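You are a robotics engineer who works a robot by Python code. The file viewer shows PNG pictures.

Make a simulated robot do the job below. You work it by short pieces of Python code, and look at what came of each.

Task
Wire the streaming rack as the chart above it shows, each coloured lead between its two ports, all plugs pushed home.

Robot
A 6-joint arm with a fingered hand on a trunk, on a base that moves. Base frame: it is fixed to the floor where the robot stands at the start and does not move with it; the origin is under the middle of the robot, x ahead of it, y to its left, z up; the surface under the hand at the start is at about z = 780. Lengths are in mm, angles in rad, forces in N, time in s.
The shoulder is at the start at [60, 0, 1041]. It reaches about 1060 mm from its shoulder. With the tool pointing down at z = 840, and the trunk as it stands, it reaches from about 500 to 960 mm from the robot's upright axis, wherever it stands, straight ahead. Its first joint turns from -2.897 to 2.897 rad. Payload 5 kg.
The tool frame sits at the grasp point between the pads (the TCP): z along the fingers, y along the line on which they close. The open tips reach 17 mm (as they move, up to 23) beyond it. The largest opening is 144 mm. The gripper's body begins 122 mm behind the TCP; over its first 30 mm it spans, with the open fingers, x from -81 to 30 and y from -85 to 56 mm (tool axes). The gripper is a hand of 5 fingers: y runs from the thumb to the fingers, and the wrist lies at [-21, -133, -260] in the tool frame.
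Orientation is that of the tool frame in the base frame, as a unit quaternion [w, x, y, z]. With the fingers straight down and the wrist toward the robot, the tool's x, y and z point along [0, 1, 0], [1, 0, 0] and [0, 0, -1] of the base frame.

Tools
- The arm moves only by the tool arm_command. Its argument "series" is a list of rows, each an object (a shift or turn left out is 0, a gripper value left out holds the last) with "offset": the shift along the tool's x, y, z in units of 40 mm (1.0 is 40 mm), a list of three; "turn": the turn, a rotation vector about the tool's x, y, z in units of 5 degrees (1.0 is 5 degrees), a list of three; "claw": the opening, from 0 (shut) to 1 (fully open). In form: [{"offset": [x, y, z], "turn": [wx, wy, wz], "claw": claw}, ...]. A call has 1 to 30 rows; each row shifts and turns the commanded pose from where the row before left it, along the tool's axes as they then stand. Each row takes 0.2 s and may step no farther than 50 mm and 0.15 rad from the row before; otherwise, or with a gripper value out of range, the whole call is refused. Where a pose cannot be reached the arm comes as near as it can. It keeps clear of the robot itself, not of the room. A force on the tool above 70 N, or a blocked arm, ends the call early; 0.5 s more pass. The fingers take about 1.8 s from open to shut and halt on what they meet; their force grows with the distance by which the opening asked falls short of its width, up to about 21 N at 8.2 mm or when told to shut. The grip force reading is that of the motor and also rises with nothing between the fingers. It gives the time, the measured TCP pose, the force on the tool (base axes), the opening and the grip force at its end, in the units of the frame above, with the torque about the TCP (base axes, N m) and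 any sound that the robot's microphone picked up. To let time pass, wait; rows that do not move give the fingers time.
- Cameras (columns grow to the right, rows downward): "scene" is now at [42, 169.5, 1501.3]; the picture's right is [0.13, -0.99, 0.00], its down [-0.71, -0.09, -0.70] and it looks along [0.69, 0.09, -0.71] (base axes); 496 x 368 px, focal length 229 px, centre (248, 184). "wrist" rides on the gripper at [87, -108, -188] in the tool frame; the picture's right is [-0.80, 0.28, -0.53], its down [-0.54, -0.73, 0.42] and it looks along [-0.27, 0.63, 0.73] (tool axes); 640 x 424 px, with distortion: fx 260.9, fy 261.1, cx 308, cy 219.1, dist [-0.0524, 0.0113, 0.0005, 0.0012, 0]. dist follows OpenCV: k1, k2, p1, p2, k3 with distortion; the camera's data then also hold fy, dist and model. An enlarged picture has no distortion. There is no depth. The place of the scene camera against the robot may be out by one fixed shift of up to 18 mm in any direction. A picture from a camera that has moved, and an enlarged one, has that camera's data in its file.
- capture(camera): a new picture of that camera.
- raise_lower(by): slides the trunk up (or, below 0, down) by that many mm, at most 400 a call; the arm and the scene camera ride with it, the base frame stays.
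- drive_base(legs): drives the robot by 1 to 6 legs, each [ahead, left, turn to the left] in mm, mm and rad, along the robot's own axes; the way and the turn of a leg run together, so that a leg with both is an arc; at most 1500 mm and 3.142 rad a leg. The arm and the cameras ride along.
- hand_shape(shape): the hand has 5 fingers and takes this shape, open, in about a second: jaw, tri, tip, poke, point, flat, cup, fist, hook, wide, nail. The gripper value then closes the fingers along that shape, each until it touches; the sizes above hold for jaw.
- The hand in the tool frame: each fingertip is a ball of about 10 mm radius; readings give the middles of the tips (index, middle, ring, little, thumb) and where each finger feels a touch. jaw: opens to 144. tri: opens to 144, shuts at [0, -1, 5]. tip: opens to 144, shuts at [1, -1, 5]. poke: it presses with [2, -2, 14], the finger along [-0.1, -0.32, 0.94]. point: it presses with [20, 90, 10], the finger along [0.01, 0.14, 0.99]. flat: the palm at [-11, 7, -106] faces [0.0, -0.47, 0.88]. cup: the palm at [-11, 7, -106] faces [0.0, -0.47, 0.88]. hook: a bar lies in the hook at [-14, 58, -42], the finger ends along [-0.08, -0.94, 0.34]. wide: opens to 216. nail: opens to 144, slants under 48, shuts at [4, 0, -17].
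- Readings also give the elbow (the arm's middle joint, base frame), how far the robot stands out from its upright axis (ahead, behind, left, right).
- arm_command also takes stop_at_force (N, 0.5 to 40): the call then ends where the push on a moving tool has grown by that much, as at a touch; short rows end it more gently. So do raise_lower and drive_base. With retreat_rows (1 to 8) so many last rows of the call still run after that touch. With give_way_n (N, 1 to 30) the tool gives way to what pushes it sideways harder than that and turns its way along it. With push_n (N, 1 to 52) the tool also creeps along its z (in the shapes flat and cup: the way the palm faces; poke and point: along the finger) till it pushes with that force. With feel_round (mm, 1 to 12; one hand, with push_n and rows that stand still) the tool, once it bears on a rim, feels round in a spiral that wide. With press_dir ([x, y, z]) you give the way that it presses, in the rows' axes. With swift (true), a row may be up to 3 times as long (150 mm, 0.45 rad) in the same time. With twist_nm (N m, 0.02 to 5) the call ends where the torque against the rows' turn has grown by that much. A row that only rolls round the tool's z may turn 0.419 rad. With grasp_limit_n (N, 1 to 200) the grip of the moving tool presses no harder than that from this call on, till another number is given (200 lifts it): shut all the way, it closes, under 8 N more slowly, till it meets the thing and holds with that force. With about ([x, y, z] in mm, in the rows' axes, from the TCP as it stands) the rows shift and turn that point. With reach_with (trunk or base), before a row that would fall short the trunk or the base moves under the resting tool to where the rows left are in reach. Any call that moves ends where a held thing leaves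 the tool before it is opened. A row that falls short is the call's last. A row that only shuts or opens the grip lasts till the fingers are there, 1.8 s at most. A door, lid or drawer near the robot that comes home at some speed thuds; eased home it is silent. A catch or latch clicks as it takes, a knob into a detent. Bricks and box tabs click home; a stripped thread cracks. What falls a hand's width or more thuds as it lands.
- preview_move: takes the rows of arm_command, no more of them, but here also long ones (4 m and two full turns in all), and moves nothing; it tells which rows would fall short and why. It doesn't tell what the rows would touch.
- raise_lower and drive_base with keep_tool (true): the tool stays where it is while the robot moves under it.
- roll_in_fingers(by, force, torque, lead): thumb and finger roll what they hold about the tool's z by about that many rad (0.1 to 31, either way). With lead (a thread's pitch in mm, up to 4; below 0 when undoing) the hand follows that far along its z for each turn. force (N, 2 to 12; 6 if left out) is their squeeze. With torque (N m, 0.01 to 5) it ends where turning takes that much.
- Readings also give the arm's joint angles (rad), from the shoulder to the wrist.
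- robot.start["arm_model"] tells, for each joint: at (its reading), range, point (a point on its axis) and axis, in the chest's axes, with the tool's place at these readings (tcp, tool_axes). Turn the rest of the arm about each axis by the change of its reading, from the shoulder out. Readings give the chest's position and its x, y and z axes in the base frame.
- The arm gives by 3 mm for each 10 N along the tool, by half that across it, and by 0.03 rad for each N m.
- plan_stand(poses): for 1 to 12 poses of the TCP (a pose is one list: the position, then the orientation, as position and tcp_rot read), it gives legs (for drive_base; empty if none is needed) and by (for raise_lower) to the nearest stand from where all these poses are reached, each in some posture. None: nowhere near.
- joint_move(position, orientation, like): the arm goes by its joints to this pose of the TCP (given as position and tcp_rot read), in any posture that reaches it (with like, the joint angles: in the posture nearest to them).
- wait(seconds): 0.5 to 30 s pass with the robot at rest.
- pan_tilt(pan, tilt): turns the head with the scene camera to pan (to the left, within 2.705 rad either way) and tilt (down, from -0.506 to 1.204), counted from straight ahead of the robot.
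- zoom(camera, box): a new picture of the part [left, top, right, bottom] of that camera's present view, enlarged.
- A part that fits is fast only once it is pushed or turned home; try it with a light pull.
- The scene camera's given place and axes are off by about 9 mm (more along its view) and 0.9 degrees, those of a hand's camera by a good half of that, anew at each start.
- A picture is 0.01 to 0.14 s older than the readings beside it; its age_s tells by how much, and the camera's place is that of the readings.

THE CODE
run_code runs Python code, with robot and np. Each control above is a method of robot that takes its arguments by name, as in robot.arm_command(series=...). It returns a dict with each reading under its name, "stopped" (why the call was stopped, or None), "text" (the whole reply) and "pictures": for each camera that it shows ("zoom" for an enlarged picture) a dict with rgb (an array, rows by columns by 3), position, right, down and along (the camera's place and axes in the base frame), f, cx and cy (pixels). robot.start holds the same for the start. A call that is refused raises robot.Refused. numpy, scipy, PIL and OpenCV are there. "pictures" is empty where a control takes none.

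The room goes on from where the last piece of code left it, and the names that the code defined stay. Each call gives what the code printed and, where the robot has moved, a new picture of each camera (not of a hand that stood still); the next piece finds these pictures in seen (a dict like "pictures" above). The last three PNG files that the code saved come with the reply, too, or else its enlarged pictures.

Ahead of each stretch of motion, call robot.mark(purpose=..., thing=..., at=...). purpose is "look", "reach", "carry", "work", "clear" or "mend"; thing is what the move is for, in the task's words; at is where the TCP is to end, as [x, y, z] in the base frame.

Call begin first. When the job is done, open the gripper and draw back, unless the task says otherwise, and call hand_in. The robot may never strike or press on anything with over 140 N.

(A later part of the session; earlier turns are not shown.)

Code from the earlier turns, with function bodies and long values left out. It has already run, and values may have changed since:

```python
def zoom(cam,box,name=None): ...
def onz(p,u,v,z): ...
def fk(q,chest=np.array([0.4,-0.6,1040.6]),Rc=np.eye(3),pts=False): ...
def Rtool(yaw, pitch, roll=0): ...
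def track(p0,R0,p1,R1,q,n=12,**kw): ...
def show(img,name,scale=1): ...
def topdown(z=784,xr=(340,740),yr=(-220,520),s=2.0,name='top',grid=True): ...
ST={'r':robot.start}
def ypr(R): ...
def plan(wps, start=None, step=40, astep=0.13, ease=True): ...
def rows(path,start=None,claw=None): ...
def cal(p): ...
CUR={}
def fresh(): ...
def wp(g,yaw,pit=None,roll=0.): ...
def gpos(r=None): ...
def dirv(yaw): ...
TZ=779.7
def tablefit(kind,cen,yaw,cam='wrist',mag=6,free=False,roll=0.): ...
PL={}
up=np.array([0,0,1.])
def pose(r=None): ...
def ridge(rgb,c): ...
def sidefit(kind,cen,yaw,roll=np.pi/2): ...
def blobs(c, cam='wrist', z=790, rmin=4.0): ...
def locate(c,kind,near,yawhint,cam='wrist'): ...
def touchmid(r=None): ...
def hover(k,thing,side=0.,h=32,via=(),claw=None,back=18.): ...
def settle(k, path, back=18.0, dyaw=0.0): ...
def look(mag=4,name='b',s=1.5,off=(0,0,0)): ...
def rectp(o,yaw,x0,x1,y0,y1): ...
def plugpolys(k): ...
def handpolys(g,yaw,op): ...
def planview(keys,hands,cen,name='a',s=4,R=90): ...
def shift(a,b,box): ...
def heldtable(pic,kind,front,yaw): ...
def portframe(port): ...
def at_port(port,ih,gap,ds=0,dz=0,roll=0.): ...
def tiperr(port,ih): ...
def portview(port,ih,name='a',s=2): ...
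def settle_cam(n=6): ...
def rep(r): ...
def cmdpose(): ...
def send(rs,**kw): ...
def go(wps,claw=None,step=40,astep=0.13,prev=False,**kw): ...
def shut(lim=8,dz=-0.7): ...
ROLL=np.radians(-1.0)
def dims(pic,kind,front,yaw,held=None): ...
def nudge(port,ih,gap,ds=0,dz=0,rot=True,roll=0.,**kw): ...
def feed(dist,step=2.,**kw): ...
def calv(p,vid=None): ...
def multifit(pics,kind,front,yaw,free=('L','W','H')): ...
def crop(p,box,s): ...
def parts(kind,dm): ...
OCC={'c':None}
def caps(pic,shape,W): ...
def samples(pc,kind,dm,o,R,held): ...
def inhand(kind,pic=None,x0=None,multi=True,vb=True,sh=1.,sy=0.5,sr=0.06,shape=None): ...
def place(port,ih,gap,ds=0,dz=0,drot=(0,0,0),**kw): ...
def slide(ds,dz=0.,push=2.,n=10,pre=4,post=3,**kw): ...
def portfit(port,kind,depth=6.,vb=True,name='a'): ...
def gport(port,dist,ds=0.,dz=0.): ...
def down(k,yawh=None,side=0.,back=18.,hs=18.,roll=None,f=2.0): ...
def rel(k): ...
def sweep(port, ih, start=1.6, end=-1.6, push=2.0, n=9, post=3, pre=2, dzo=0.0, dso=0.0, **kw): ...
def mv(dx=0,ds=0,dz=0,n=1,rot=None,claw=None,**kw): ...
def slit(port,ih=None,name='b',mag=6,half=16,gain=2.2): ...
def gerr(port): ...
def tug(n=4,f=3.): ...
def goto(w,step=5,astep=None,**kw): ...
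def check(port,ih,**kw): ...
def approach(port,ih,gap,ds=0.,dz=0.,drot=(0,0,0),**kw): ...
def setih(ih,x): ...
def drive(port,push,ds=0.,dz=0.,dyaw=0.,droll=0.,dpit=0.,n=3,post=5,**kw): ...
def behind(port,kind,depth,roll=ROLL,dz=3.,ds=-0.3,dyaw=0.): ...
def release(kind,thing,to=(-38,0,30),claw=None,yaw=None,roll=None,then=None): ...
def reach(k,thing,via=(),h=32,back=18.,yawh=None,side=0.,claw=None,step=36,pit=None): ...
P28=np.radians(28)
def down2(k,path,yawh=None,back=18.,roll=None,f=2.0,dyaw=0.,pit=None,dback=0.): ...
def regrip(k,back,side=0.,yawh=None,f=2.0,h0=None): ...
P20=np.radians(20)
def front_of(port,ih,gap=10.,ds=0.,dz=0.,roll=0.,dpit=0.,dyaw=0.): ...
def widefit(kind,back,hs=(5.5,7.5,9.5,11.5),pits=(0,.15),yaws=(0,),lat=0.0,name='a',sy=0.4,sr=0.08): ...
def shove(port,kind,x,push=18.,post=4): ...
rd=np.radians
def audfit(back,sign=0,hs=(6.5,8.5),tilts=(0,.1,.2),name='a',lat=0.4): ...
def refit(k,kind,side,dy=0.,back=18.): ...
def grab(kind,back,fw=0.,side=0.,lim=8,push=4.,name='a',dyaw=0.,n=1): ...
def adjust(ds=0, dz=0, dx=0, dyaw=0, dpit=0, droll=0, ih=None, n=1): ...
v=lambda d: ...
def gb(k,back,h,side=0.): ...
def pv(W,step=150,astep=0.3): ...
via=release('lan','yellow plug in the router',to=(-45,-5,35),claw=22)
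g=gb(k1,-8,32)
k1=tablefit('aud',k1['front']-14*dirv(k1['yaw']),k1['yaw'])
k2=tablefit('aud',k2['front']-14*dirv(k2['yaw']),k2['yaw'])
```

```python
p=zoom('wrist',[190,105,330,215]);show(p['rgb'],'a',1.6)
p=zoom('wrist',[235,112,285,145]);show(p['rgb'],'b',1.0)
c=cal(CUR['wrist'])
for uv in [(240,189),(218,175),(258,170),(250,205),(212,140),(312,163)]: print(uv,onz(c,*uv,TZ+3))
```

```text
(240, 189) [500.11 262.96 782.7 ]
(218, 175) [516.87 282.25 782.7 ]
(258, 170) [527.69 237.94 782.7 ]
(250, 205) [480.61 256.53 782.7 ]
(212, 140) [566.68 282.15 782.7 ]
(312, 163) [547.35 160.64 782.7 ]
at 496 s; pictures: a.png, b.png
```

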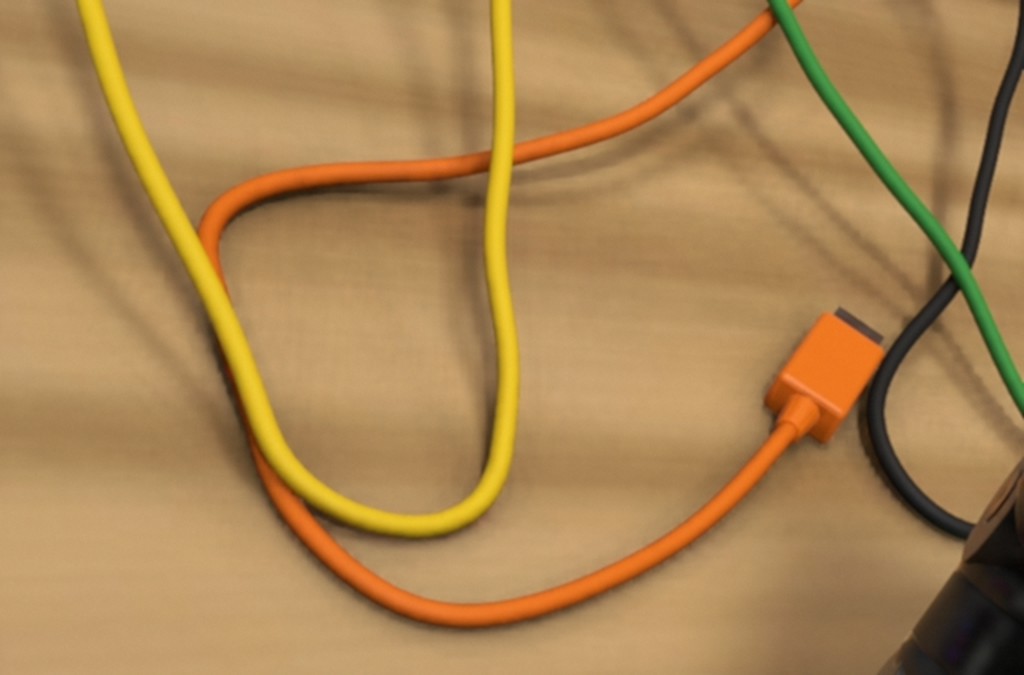

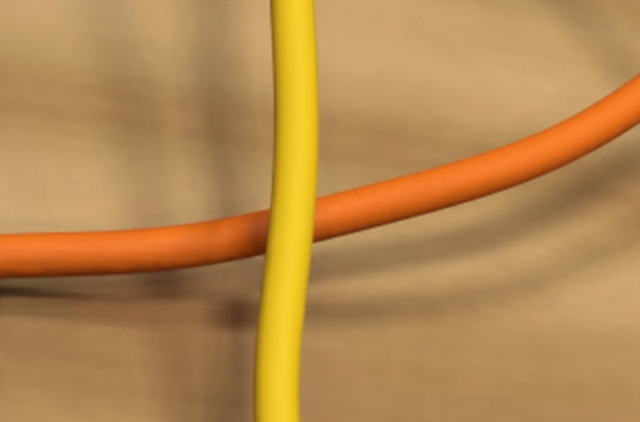

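```python
g=gb(k1,-8.5,0)
r=go([wp(g+up*20,0.85,rd(8),roll=rd(-5)),wp(g+up*13.5,0.84,rd(8),roll=rd(-5))],step=5,astep=0.07,stop_at_force=2.0,claw=11)
print('height',gpos()[2]-TZ,ST['r']['fingertips'][0],ST['r']['fingertips'][4]);fresh()
k1b=tablefit('aud',k1['front']-14*dirv(k1['yaw']),k1['yaw']);rel(k1b);look(6,'a',1.5)
```

```text
t 497.3 G [399.4 226.8 791.2] yaw 0.844 pitch 8.2 roll -5.0 F [-0.2, -0.5, 0.9] open 10.8 grip 0.1  (1) err [ 0.9 -0.2 -2. ]
   > touch: [-, -, -, -, [-4.2, -19.8, -6.9]]
height 11.511491634539766 [3.9, 16.2, -16.9] [2.7, -16.3, -17.5]
aud front [403.76 235.02 785.61] yaw -2.147 pitch -0.5 roll 0.0 good 0.81
G vs plug: back -9.2 left 0.8 dyaw 2.991
at 498 s; pictures: scene, wrist, a.png
```

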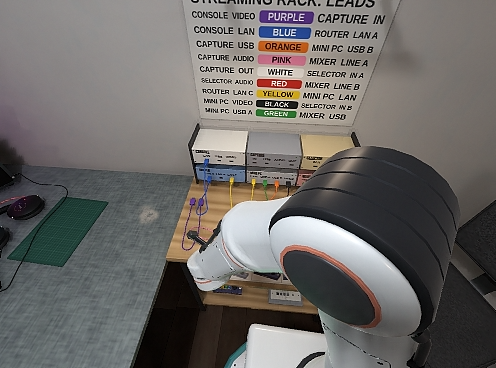

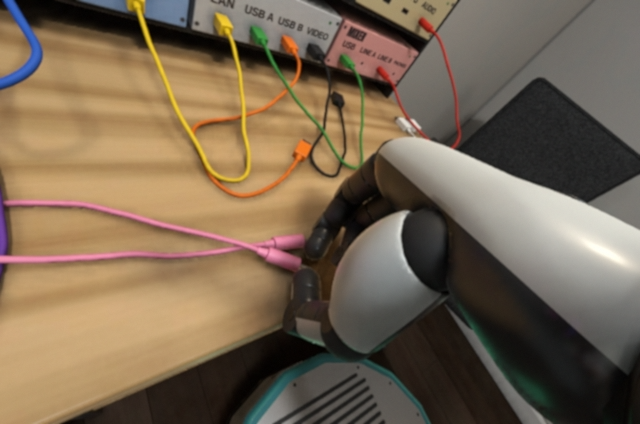

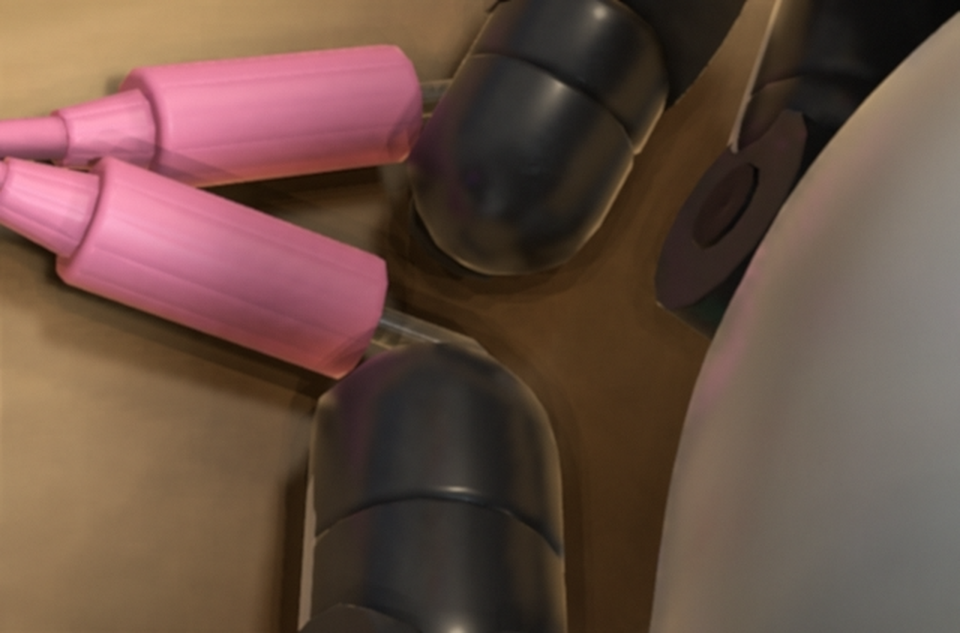

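```python
R=pose()[1];yw=ypr(R)[0]
r=send([{'offset':[float(a) for a in R.T@(up*2.2+dirv(yw)*0.8)/40]},{'claw':0.0}],grasp_limit_n=12)
print('height',gpos()[2]-TZ,ST['r']['fingertips'][0],ST['r']['fingertips'][4]);fresh();look(6,'a',1.5)
```

```text
t 499.0 G [400.5 226.4 793.9] yaw 0.844 pitch 8.3 roll -5.0 F [-0.3, 0.3, 0.3] open 0.1 grip 10.0  (1) err [ 1.4 -1.3 -1.5]
   > touch: [[2.7, -0.5, -9.1], -, -, -, [4.2, -2.4, -8.6]]
height 14.234819283318984 [5.3, 7.0, -15.8] [2.6, -10.0, -18.5]
at 499 s; pictures: scene, wrist, a.png
```

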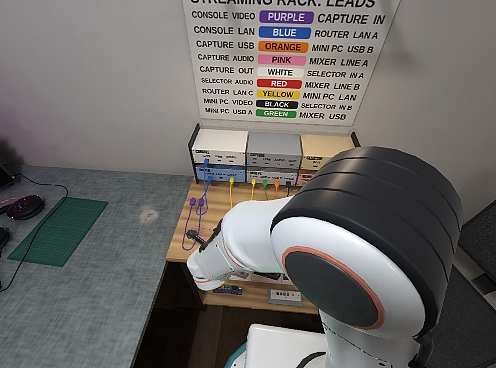

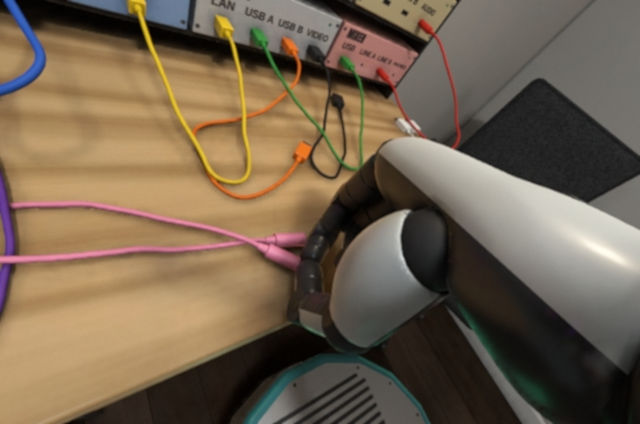

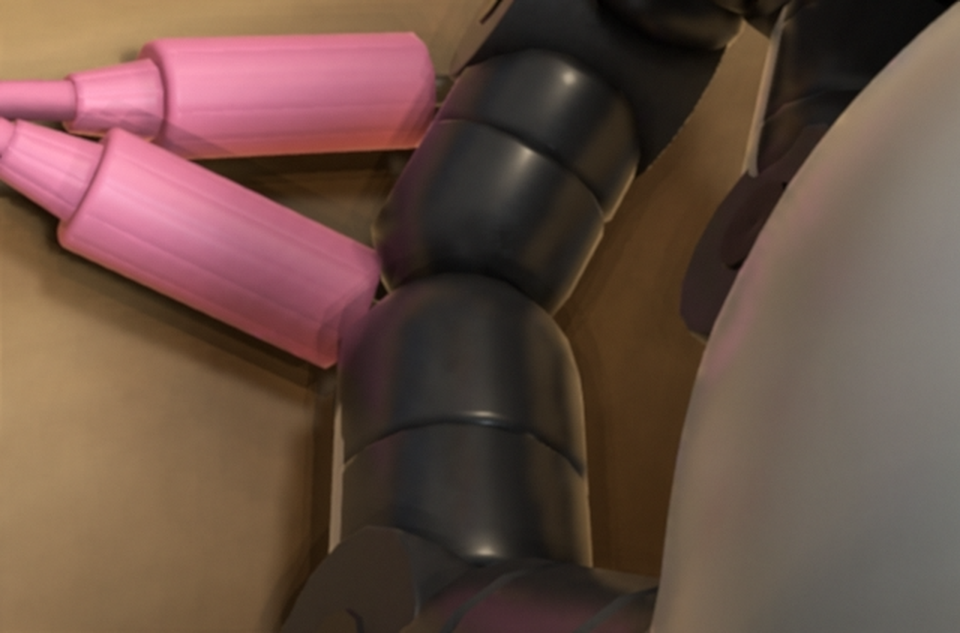

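```python
robot.mark(purpose='carry',thing='upper pink plug across the other pink cord',at=[466.,280.,778.])
g=gpos()
r=go([wp(g+up*16,0.84,rd(8),roll=rd(-5)),wp(g+[6,6,38],0.84,rd(12),roll=rd(-4))],step=8,astep=0.06)
fresh();look(4,'a',1.5)
```

```text
t 500.8 G [407.6 230.4 828.5] yaw 0.837 pitch 12.1 roll -4.0 F [-0.3, 0.3, -0.4] open 0.1 grip 5.3  (1) err [ 1.1 -2.  -3.4]
   > touch: [[2.9, 0.3, -8.8], -, -, -, [3.4, -2.2, -8.0]]
at 501 s; pictures: scene, wrist, a.png
```

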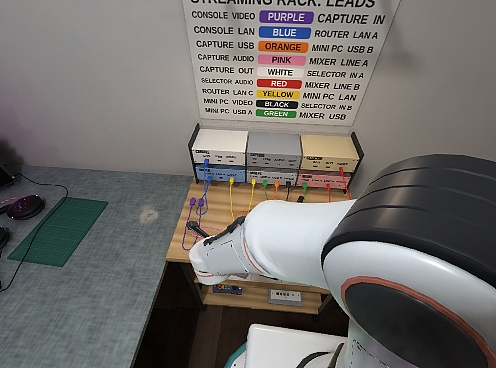

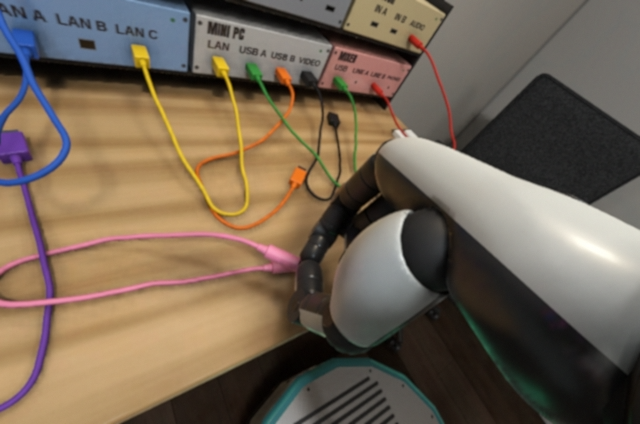

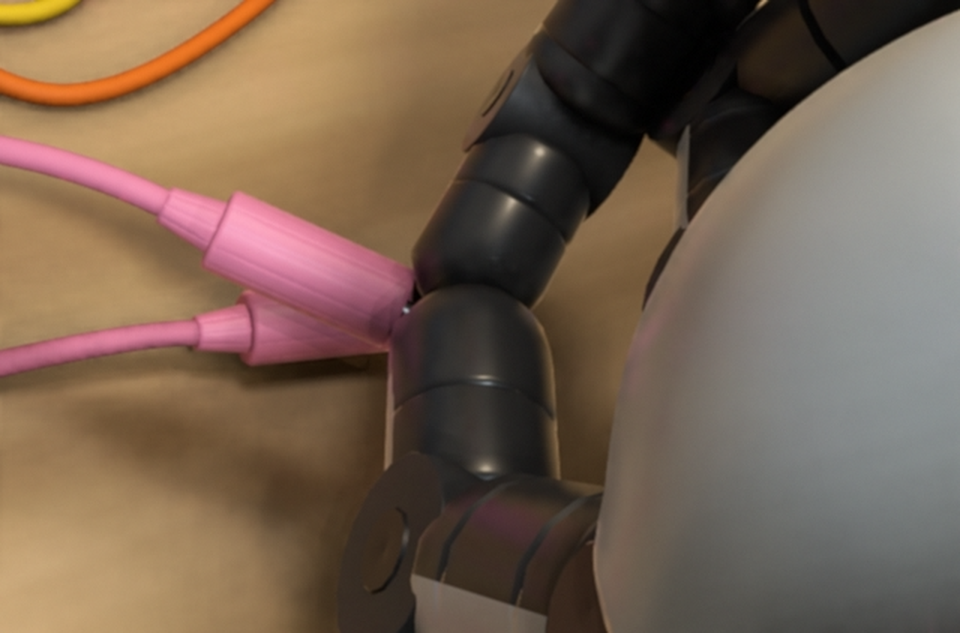

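```python
r=go([wp([445,255,826],0.92,rd(10),roll=rd(-4)),wp([466,278,808],1.0,rd(8),roll=rd(-4)),wp([467,279,TZ+15.5],1.0,rd(8),roll=rd(-4))],step=14,astep=0.06)
print('height',gpos()[2]-TZ);fresh();look(2.5,'a',1.5)
```

```text
t 502.9 G [466.2 278.4 793.3] yaw 0.994 pitch 8.2 roll -3.9 F [0.6, -1.0, 2.7] open 0.1 grip 5.4  (1) err [-0.8 -0.5 -1.9]
   > touch: [[2.8, -0.5, -8.8], -, -, -, [2.8, -1.8, -9.2]]
height 13.641502418650248
at 503 s; pictures: scene, wrist, a.png
```

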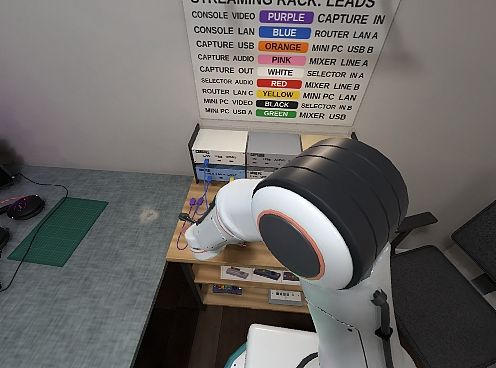

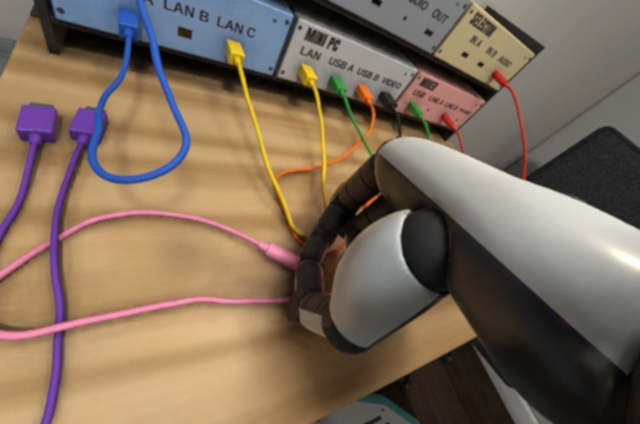

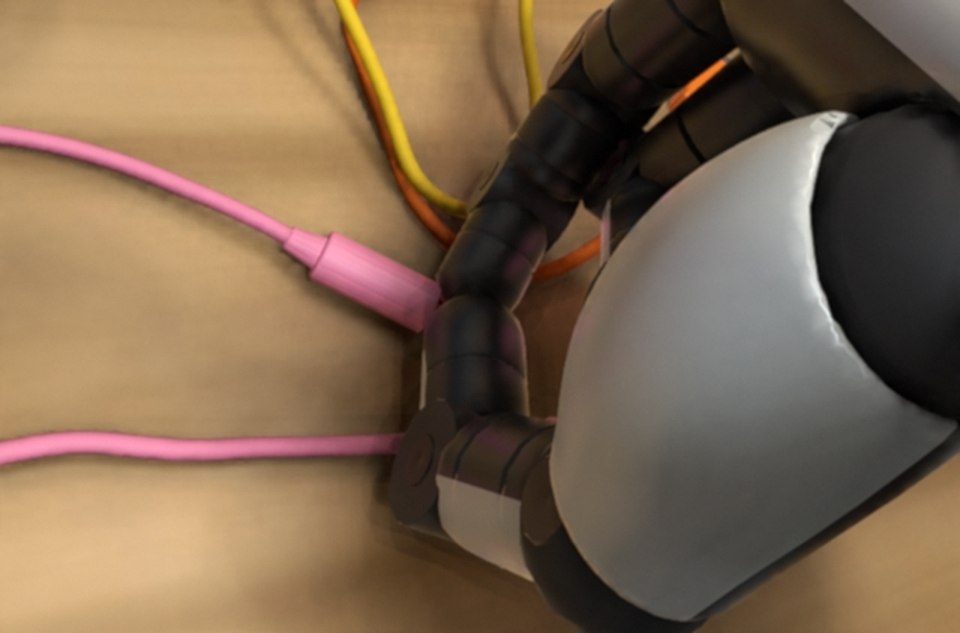

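```python
PIT=P28;k2=dict(k2);PL['p2']=k2
g0=gpos();g=gb(k2,14,30)
W=[wp(g0+[0,-3,20],0.95,rd(8),roll=rd(-4)),wp([455,262,845],0.2,rd(16),roll=ROLL),wp([435,245,830],-0.8,rd(24),roll=ROLL),wp(g,-1.27,P28,roll=ROLL)]
pv(W+[wp(g-up*19,-1.27,P28,roll=ROLL)],step=60,astep=0.14)
```

```text
18 would fall short: row 17, 18 (row 17: joint 6 at its end (1 is at the shoulder); short by 9.0 mm and 0.122 rad; another posture of the arm reaches the last pose; with reach_with the robot looks for a place from which the rows are in reach)
at 503 s; pictures: scene, wrist
```

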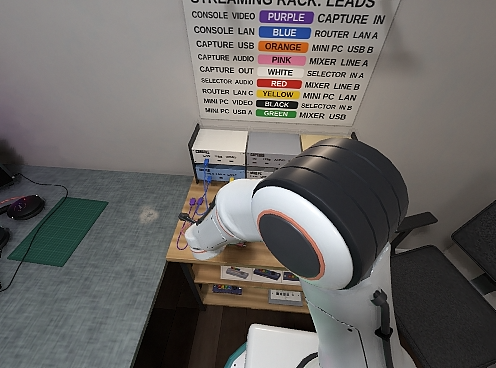

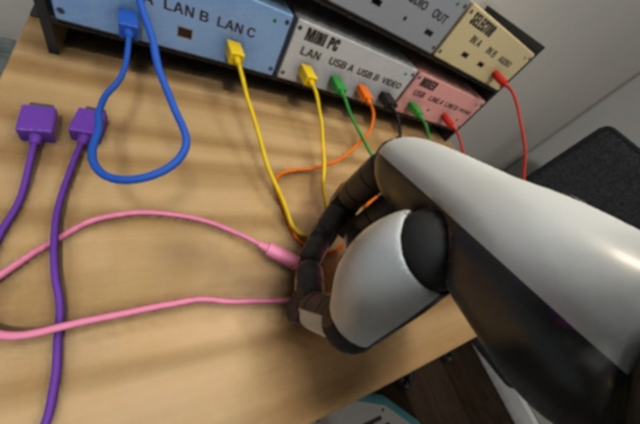

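```python
qc=np.array(ST['r']['joint angles']);p0,R0=pose();g=gb(k2,21,11.5)
def tr(ws,q=None,chest=np.array([0.6,1.2,1041.8]),n=6):
    q=qc.copy() if q is None else q;p,R=fk(q,chest)
    for w in ws:
        R1=Rtool(*w[1]);q,e=track(p,R,w[0],R1,q,n=n,chest=chest);p,R=w[0],R1
    return q,e
qm,e=tr([wp([455,262,845],0.2,rd(16),roll=ROLL),wp([435,245,830],-0.6,rd(20),roll=ROLL)]);print(qm,e)
for dz in (0,-150,130):
  for pt in (5,20,28):
    for ro in (-1,8):
        s=''
        for yh in (-1.0,-1.3,-1.7):
            q,e=tr([wp(g,yh,rd(pt),roll=rd(ro))],qm,chest=np.array([0.6,1.2,1041.8+dz]),n=4);s+=' | %.1f: q5 %.2f q6 %.2f q7 %.2f e %.0f'%(yh,q[4],q[5],q[6],e)
        print(dz,pt,ro,s)
```

```text
[-0.85  0.61  0.    1.74 -0.9   1.76  2.76] 3.986053502185692e-11
0 5 -1  | -1.0: q5 -0.56 q6 1.76 q7 2.72 e 0 | -1.3: q5 -0.42 q6 1.76 q7 2.88 e 0 | -1.7: q5 -0.23 q6 1.76 q7 3.00 e 27
0 5 8  | -1.0: q5 -0.47 q6 1.52 q7 2.84 e 0 | -1.3: q5 -0.35 q6 1.53 q7 3.00 e 3 | -1.7: q5 -0.17 q6 1.59 q7 3.00 e 55
0 20 -1  | -1.0: q5 -0.72 q6 1.81 q7 2.95 e 0 | -1.3: q5 -0.63 q6 1.94 q7 3.00 e 13 | -1.7: q5 -0.56 q6 2.15 q7 3.00 e 55
0 20 8  | -1.0: q5 -0.65 q6 1.65 q7 3.00 e 21 | -1.3: q5 -0.59 q6 1.83 q7 3.00 e 48 | -1.7: q5 -0.56 q6 2.09 q7 3.00 e 92
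0 28 -1  | -1.0: q5 -0.83 q6 1.91 q7 3.00 e 9 | -1.3: q5 -0.78 q6 2.10 q7 3.00 e 25 | -1.7: q5 -0.76 q6 2.38 q7 3.00 e 56
0 28 8  | -1.0: q5 -0.78 q6 1.81 q7 3.00 e 44 | -1.3: q5 -0.77 q6 2.04 q7 3.00 e 63 | -1.7: q5 -0.84 q6 2.43 q7 3.00 e 93
-150 5 -1  | -1.0: q5 -0.77 q6 2.17 q7 2.50 e 0 | -1.3: q5 -0.63 q6 2.17 q7 2.71 e 0 | -1.7: q5 -0.40 q6 2.08 q7 3.00 e 5
-150 5 8  | -1.0: q5 -0.65 q6 1.93 q7 2.65 e 0 | -1.3: q5 -0.53 q6 1.93 q7 2.87 e 0 | -1.7: q5 -0.39 q6 1.98 q7 3.00 e 35
-150 20 -1  | -1.0: q5 -0.94 q6 2.21 q7 2.69 e 0 | -1.3: q5 -0.84 q6 2.28 q7 2.84 e 0 | -1.7: q5 -0.70 q6 2.37 q7 3.00 e 18
-150 20 8  | -1.0: q5 -0.82 q6 1.97 q7 2.88 e 0 | -1.3: q5 -0.74 q6 2.07 q7 3.00 e 7 | -1.7: q5 -0.74 q6 2.35 q7 3.00 e 52
-150 28 -1  | -1.0: q5 -1.04 q6 2.26 q7 2.77 e 0 | -1.3: q5 -0.96 q6 2.37 q7 2.88 e 0 | -1.7: q5 -0.86 q6 2.52 q7 3.00 e 15
-150 28 8  | -1.0: q5 -0.92 q6 2.02 q7 2.98 e 0 | -1.3: q5 -0.89 q6 2.22 q7 3.00 e 17 | -1.7: q5 -0.93 q6 2.54 q7 3.00 e 50
130 5 -1  | -1.0: q5 -0.46 q6 1.51 q7 2.83 e 0 | -1.3: q5 -0.31 q6 1.52 q7 2.96 e 0 | -1.7: q5 -0.10 q6 1.52 q7 3.00 e 34
130 5 8  | -1.0: q5 -0.37 q6 1.25 q7 2.94 e 0 | -1.3: q5 -0.23 q6 1.30 q7 3.00 e 17 | -1.7: q5 0.01 q6 1.28 q7 3.00 e 59
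130 20 -1  | -1.0: q5 -0.64 q6 1.64 q7 3.00 e 15 | -1.3: q5 -0.56 q6 1.81 q7 3.00 e 35 | -1.7: q5 -0.49 q6 2.04 q7 3.00 e 72
130 20 8  | -1.0: q5 -0.57 q6 1.49 q7 3.00 e 46 | -1.3: q5 -0.50 q6 1.66 q7 3.00 e 70 | -1.7: q5 -0.45 q6 1.92 q7 3.00 e 110
130 28 -1  | -1.0: q5 -0.77 q6 1.82 q7 3.00 e 34 | -1.3: q5 -0.74 q6 2.03 q7 3.00 e 47 | -1.7: q5 -0.77 q6 2.39 q7 3.00 e 71
130 28 8  | -1.0: q5 -0.72 q6 1.71 q7 3.00 e 70 | -1.3: q5 -0.72 q6 1.98 q7 3.00 e 86 | -1.7: q5 -0.96 q6 2.58 q7 3.00 e 105
at 503 s; pictures: none, as the robot has not moved
```

```python
PIT=rd(6)
g0=gpos();g=gb(k2,17,30)
W=[wp(g0+[0,-3,20],0.95,rd(8),roll=rd(-4)),wp([455,262,840],0.2,rd(7),roll=rd(-3)),wp([435,245,828],-0.8,rd(6),roll=rd(-3)),wp(g,-1.5,PIT,roll=rd(-3))]
q,e=tr(W+[wp(g-up*19,-1.5,PIT,roll=rd(-3))]);print(q,e)
if e<1 and q[6]<2.99:
    robot.mark(purpose='clear',thing='upper pink plug',at=[float(x) for x in W[0][0]])
    send([{'claw':15/144}]);
    robot.mark(purpose='reach',thing='second pink plug',at=[float(g[0]),float(g[1]),775.])
    r=go(W,step=30,astep=0.14,claw=22.5)
    fresh();OCC['c']=None
    k=tablefit('aud',k2['front']-14*dirv(k2['yaw']),k2['yaw']);rel(k);show(np.array(k['im']),'a',1.2)
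    topdown(xr=(350,640),yr=(170,520),s=2.8,name='b')
```

```text
[-0.53  0.73  0.    1.62 -0.34  1.79  2.98] 7.076864244119877e-13
t 504.3 G [465.5 278.  792. ] yaw 0.996 pitch 8.0 roll -3.9 F [-0.1, -0.3, 0.9] open 17.0 grip 0.2  (2) err [-1.5 -1.  -3.2]
   > mean force: [0.27, -0.47, 1.08]
t 509.7 G [426.1 237.  807.4] yaw -1.502 pitch 5.7 roll -3.2 F [-0.1, 0.5, 0.1] open 19.9 grip 0.0  (1) err [ 2.   0.  -2.2]
aud front [423.64 222.67 785.45] yaw -1.768 pitch 0.0 roll 0.0 good 0.21
G vs plug: back 14.5 left -0.4 dyaw 0.266
at 510 s; pictures: scene, wrist, a.png, b.png
```

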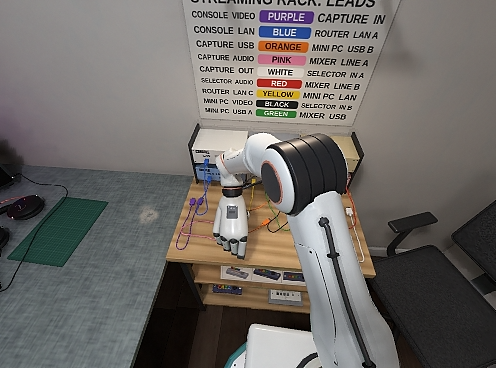

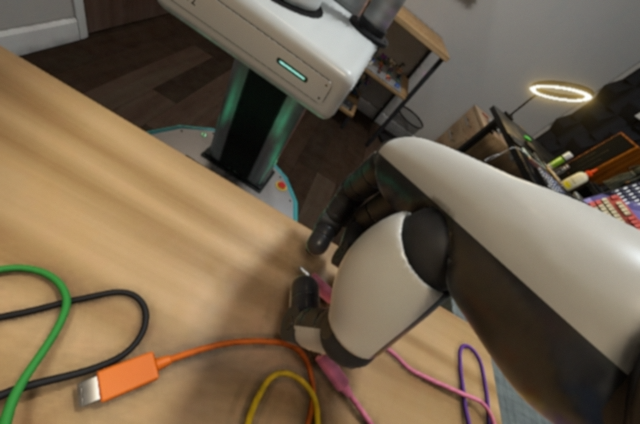

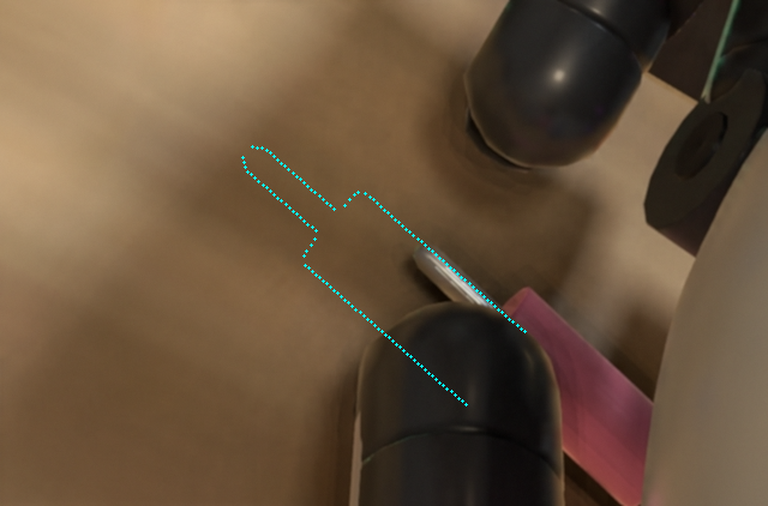

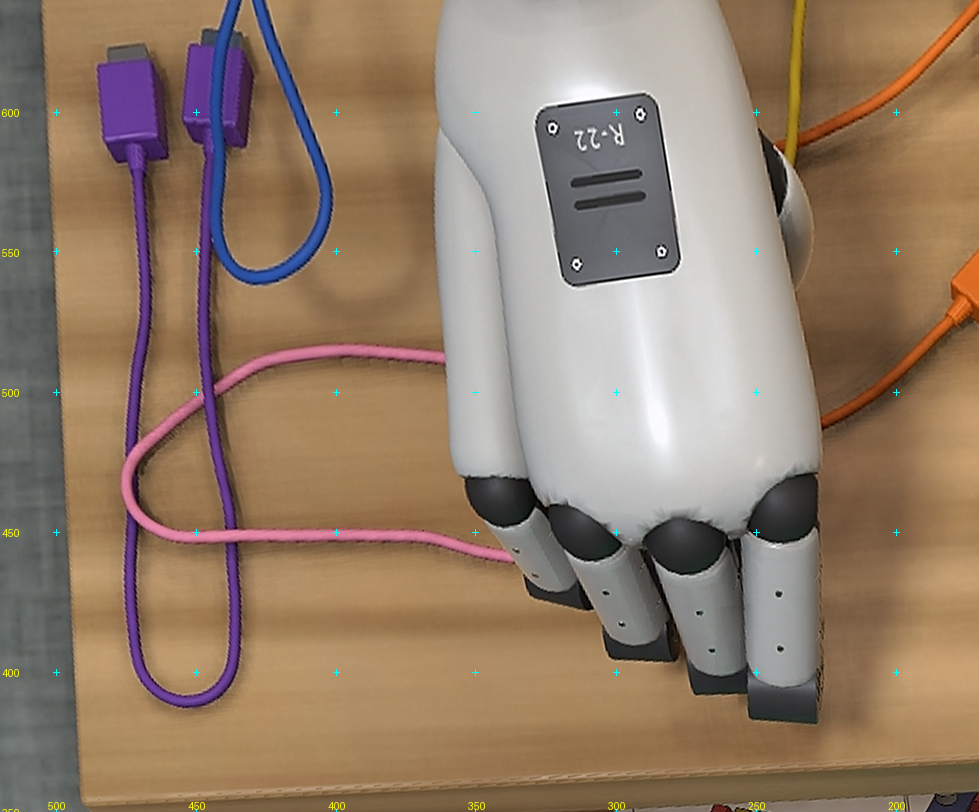

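```python
k=tablefit('aud',(429,261),-1.8);rel(k);show(np.array(k['im']),'a',1.2)
X=onz(cal(CUR['wrist']),333,372,TZ+6);print(X)
kk=tablefit('aud',X[:2],-2.1);show(np.array(kk['im']),'b',1.2)
```

```text
aud front [423.03 247.21 785.51] yaw -1.799 pitch -0.1 roll -0.0 good 0.70
G vs plug: back -9.2 left 5.3 dyaw 0.297
[485.65 291.49 785.7 ]
aud front [479.56 279.85 785.52] yaw -2.036 pitch -0.3 roll 0.0 good 0.52
at 510 s; pictures: a.png, b.png
```

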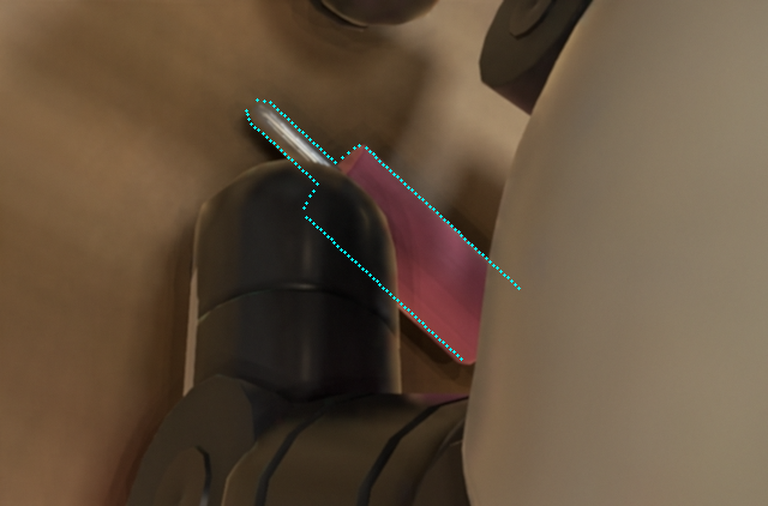

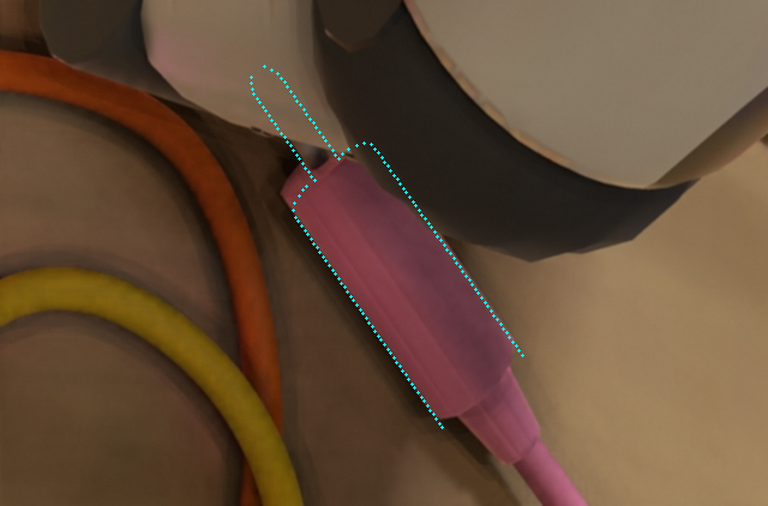

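```python
qc=np.array(ST['r']['joint angles']);ch=np.array(ST['r']['chest position']);g=gb(k,10,11)
for yh,pt,ro in((-1.5,6,-3),(-1.55,4,-3),(-1.55,2,-2),(-1.6,0,-3),(-1.6,2,-4)):
    print(yh,pt,ro,tr([wp(g,yh,rd(pt),roll=rd(ro))],chest=ch))
```

```text
-1.5 6 -3 (array([-0.56,  0.75,  0.  ,  1.57, -0.34,  1.81,  3.  ]), np.float64(3.354164737240962e-12))
-1.55 4 -3 (array([-0.53,  0.74,  0.  ,  1.59, -0.28,  1.78,  3.  ]), np.float64(0.5777336313617704))
-1.55 2 -2 (array([-0.52,  0.71,  0.  ,  1.62, -0.25,  1.73,  2.99]), np.float64(5.098016919349673e-12))
-1.6 0 -3 (array([-0.49,  0.71,  0.  ,  1.63, -0.2 ,  1.72,  2.98]), np.float64(5.922482567844232e-13))
-1.6 2 -4 (array([-0.5 ,  0.73,  0.  ,  1.6 , -0.23,  1.77,  3.  ]), np.float64(1.3121452445356703e-09))
at 510 s; pictures: none, as the robot has not moved
```

```python
PIT=rd(0)
r=down2(k,[(0,24),(0,18)],yawh=-1.58,back=11.,pit=PIT,roll=rd(-2))
k=refit(k,'aud',0.,dy=-0.2,back=11)
```

```text
t 512.4 G [425.6 256.1 790.9] yaw -1.574 pitch -0.0 roll -2.1 F [0.0, -0.1, 0.7] open 22.6 grip 0.1 STOP (1) err 
   > stopped in row 11: the force on the tool changed by as much as was asked
height 11.2
aud front [422.67 246.94 785.49] yaw -1.780 pitch -0.0 roll 0.0 good 0.76
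G vs plug: back 9.6 left 1.0 dyaw 0.206
at 512 s; pictures: scene, wrist, a.png
```

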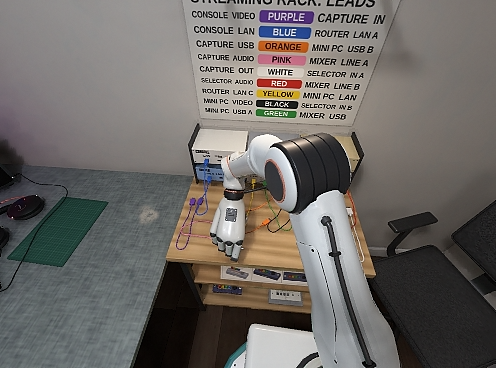

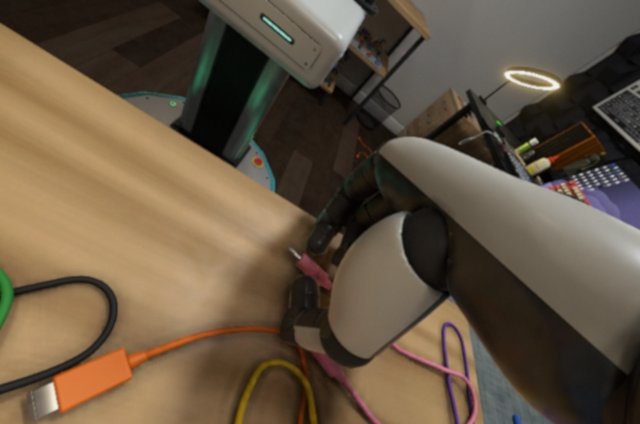

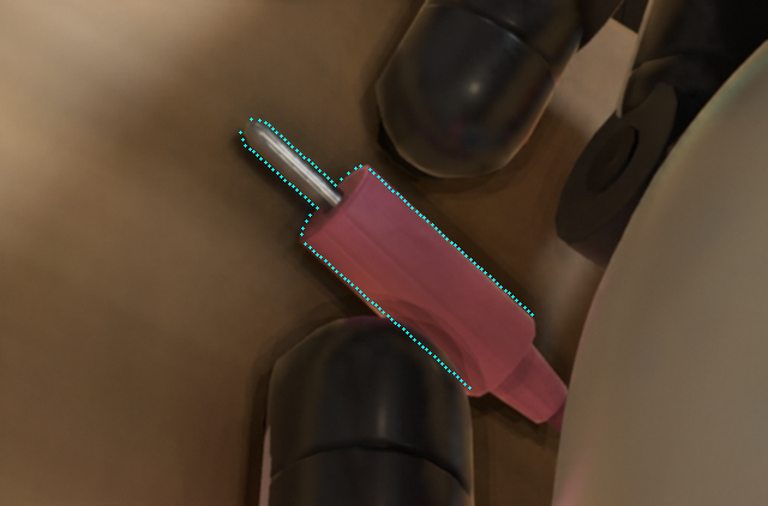

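```python
ih=grab('aud',12,fw=-2.5,side=-0.5,lim=10,push=3)
qc=np.array(ST['r']['joint angles']);ch=np.array(ST['r']['chest position']);g=gpos()
W1=[wp(g+up*22,-1.5,0.,roll=rd(-2))]
W2=[wp([445,290,880],-1.15,rd(8),roll=rd(-2)),wp([475,400,1000],-0.6,rd(25),roll=ROLL),wp([480,500,1095],-0.1,rd(40),roll=ROLL)]
for i in range(1,5): print(tr((W1+W2)[:i],chest=ch))
print(tr(W1+W2+[wp([480,520,1260],0.,rd(48),roll=ROLL)],chest=ch))
```

```text
t 513.7 G [423.5 258.4 789.5] yaw -1.574 pitch -0.0 roll -2.2 F [-0.6, -0.8, 3.1] open 9.1 grip 2.9  (2) err 
   > mean force: [-0.04, -0.25, 3.4]
   > touch: [[8.7, 7.1, -7.9], -, -, -, [1.4, -12.3, -9.7]]
height 9.8 [4.9, 14.4, -16.3] [3.1, -16.9, -17.9]
inhand [-12.48   0.19   3.99] deg [-3.51 -1.93  0.97] good 0.82
(array([-0.53,  0.67,  0.  ,  1.63, -0.27,  1.77,  2.93]), np.float64(3.498316195785015e-13))
(array([-0.68,  0.71,  0.  ,  1.4 , -0.69,  2.15,  2.69]), np.float64(5.538396905970065e-13))
(array([-0.98,  0.85,  0.  ,  0.92, -1.68,  2.86,  1.94]), np.float64(1.6595741573802189e-12))
(array([-1.19,  0.84,  0.  ,  0.79, -1.92,  2.65,  1.83]), np.float64(0.6620457037237909))
(array([-1.24,  0.82,  0.  ,  0.49, -2.38,  2.86,  1.35]), np.float64(15.596307264732925))
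at 514 s; pictures: scene, wrist, a.png
```

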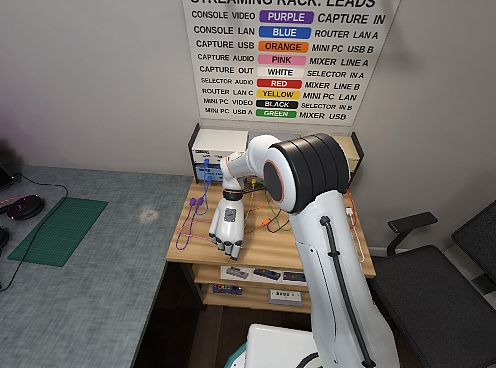

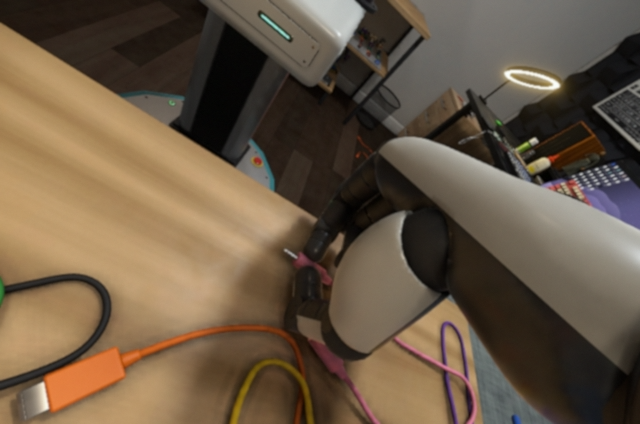

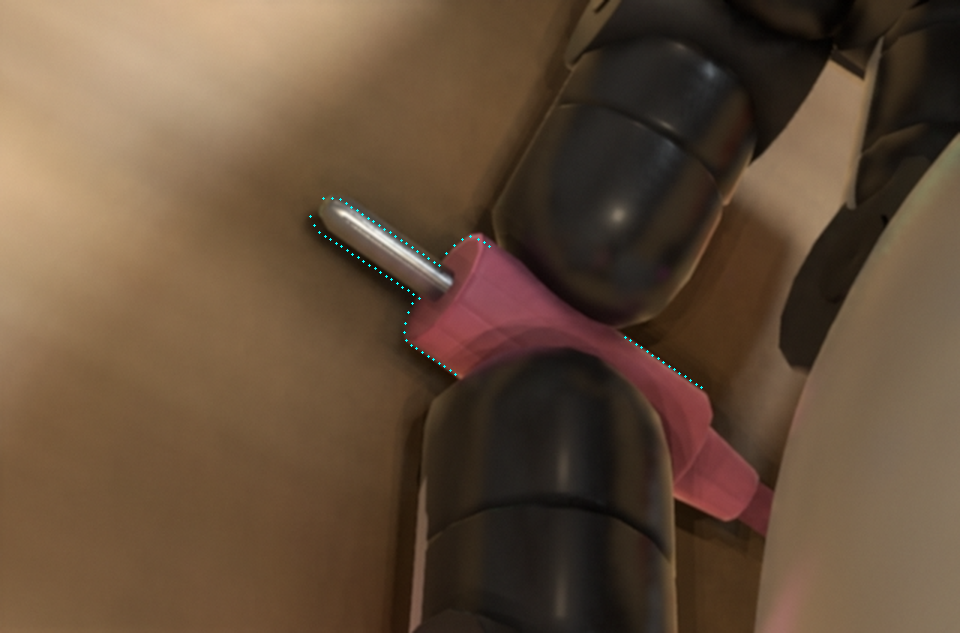

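```python
qa,e=tr(W1+[wp([445,290,880],-1.0,rd(12),roll=rd(-2)),wp([470,380,980],-0.3,rd(35),roll=ROLL)],chest=ch);print(qa,e)
for P in([480,500,1095],[480,520,1250],[480,200,1250]):
  for yh in(0.,0.4,0.8):
    s=''
    for pt in(40,55,70):
        q,e=tr([wp(P,yh,rd(pt),roll=ROLL)],qa,chest=ch,n=5);s+=' | %d: %s e%.0f'%(pt,np.round(q[[3,4,5,6]],1),e)
    print(P,yh,s)
```

```text
[-1.08  0.64  0.    1.37 -1.39  2.2   2.46] 1.3259128213977537e-11
[480, 500, 1095] 0.0  | 40: [ 0.9 -1.7  2.4  2. ] e0 | 55: [ 1.1 -1.8  2.3  2.3] e0 | 70: [ 1.2 -2.   2.3  2.6] e0
[480, 500, 1095] 0.4  | 40: [ 1.4 -1.5  1.8  2.2] e0 | 55: [ 1.6 -1.6  1.7  2.6] e0 | 70: [ 1.7 -1.9  1.7  3. ] e0
[480, 500, 1095] 0.8  | 40: [ 1.7 -1.4  1.3  2.3] e0 | 55: [ 1.9 -1.6  1.2  2.8] e0 | 70: [ 2.  -1.9  1.2  3. ] e32
[480, 520, 1250] 0.0  | 40: [ 0.5 -2.3  2.9  1.3] e28 | 55: [ 0.5 -2.4  2.8  1.4] e0 | 70: [ 0.9 -2.3  2.6  2. ] e0
[480, 520, 1250] 0.4  | 40: [ 0.9 -1.7  2.2  1.7] e0 | 55: [ 1.2 -1.7  1.9  2.2] e0 | 70: [ 1.4 -1.9  1.8  2.5] e0
[480, 520, 1250] 0.8  | 40: [ 1.3 -1.4  1.6  1.8] e0 | 55: [ 1.6 -1.5  1.3  2.3] e0 | 70: [ 1.8 -1.8  1.2  2.8] e0
[480, 200, 1250] 0.0  | 40: [ 1.7 -1.7  2.2  1.9] e0 | 55: [ 1.9 -1.8  2.1  2.3] e0 | 70: [ 2.1 -1.9  2.   2.6] e0
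[480, 200, 1250] 0.4  | 40: [ 1.9 -1.4  1.7  1.9] e0 | 55: [ 2.1 -1.6  1.5  2.3] e0 | 70: [ 2.3 -1.8  1.5  2.7] e0
[480, 200, 1250] 0.8  | 40: [ 2.1 -1.   1.2  1.6] e0 | 55: [ 2.3 -1.1  0.9  2. ] e0 | 70: [ 2.5 -1.5  0.6  2.6] e0
at 514 s; pictures: none, as the robot has not moved
```

```python
robot.mark(purpose='carry',thing='pink lead: draw it out from under the purple lead',at=[490.,520.,1240.])
g=gpos();ST['cmd']=None
r=send([{'claw':0.0}]+rows(plan([wp(g+up*22,-1.5,0.,roll=rd(-2))],start=pose(),step=8,astep=0.06),start=pose()),grasp_limit_n=12)
r=go([wp([445,290,880],-1.0,rd(12),roll=rd(-2)),wp([470,390,985],-0.25,rd(35),roll=ROLL),wp([485,505,1090],0.4,rd(48),roll=ROLL)],step=32,astep=0.13)
fresh();p=zoom('scene',[140,130,280,290]);show(p['rgb'],'a',2.0)
```

```text
t 516.0 G [423.4 260.  812.5] yaw -1.511 pitch -0.4 roll -1.9 F [-0.3, 0.1, -0.5] open 3.4 grip 12.4  (1) err [-0.1  1.7  1. ]
   > touch: [[4.7, 5.0, -13.5], -, -, -, [1.3, -6.2, -13.0]]
t 520.2 G [ 485.1  504.6 1090.5] yaw 0.399 pitch 48.6 roll -1.1 F [-0.4, -0.2, -0.9] open 3.2 grip 12.1  (1) err [ 0.3 -0.4  0.6]
   > touch: [[3.8, 4.0, -10.9], -, -, -, [1.8, -5.8, -12.0]]
at 520 s; pictures: scene, wrist, a.png
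```

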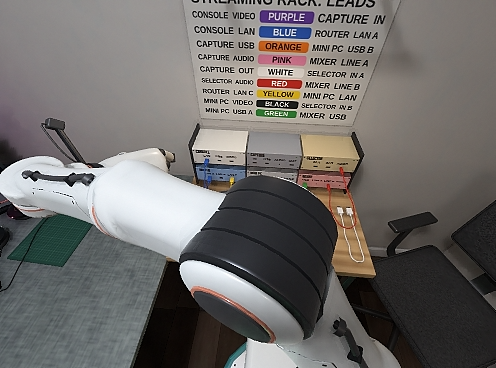

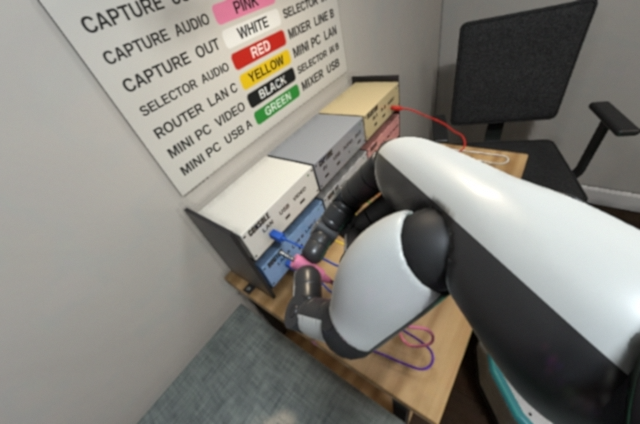

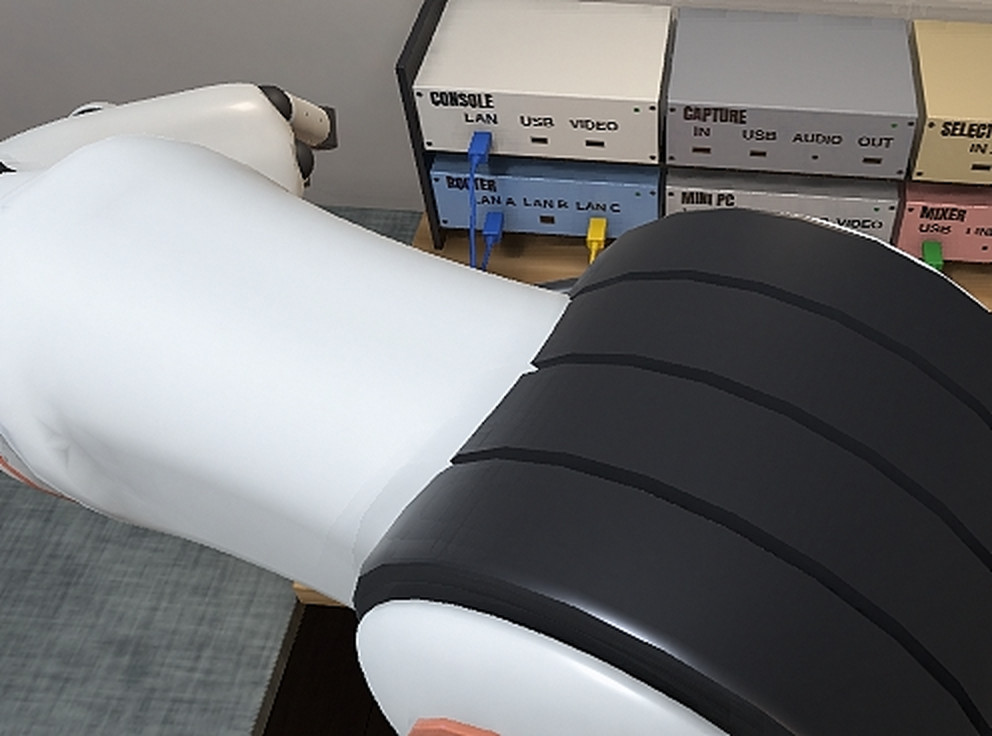

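```python
p=zoom('wrist',[350,300,470,390]);show(p['rgb'],'a',1.6)
c=cal(CUR['wrist'])
for uv in [(428,366),(430,335),(404,333),(378,352)]: print(uv,onz(c,*uv,TZ+3))
```

```text
(428, 366) [397.33 431.79 782.7 ]
(430, 335) [414.22 384.56 782.7 ]
(404, 333) [450.87 404.67 782.7 ]
(378, 352) [471.52 457.04 782.7 ]
at 520 s; pictures: a.png
```

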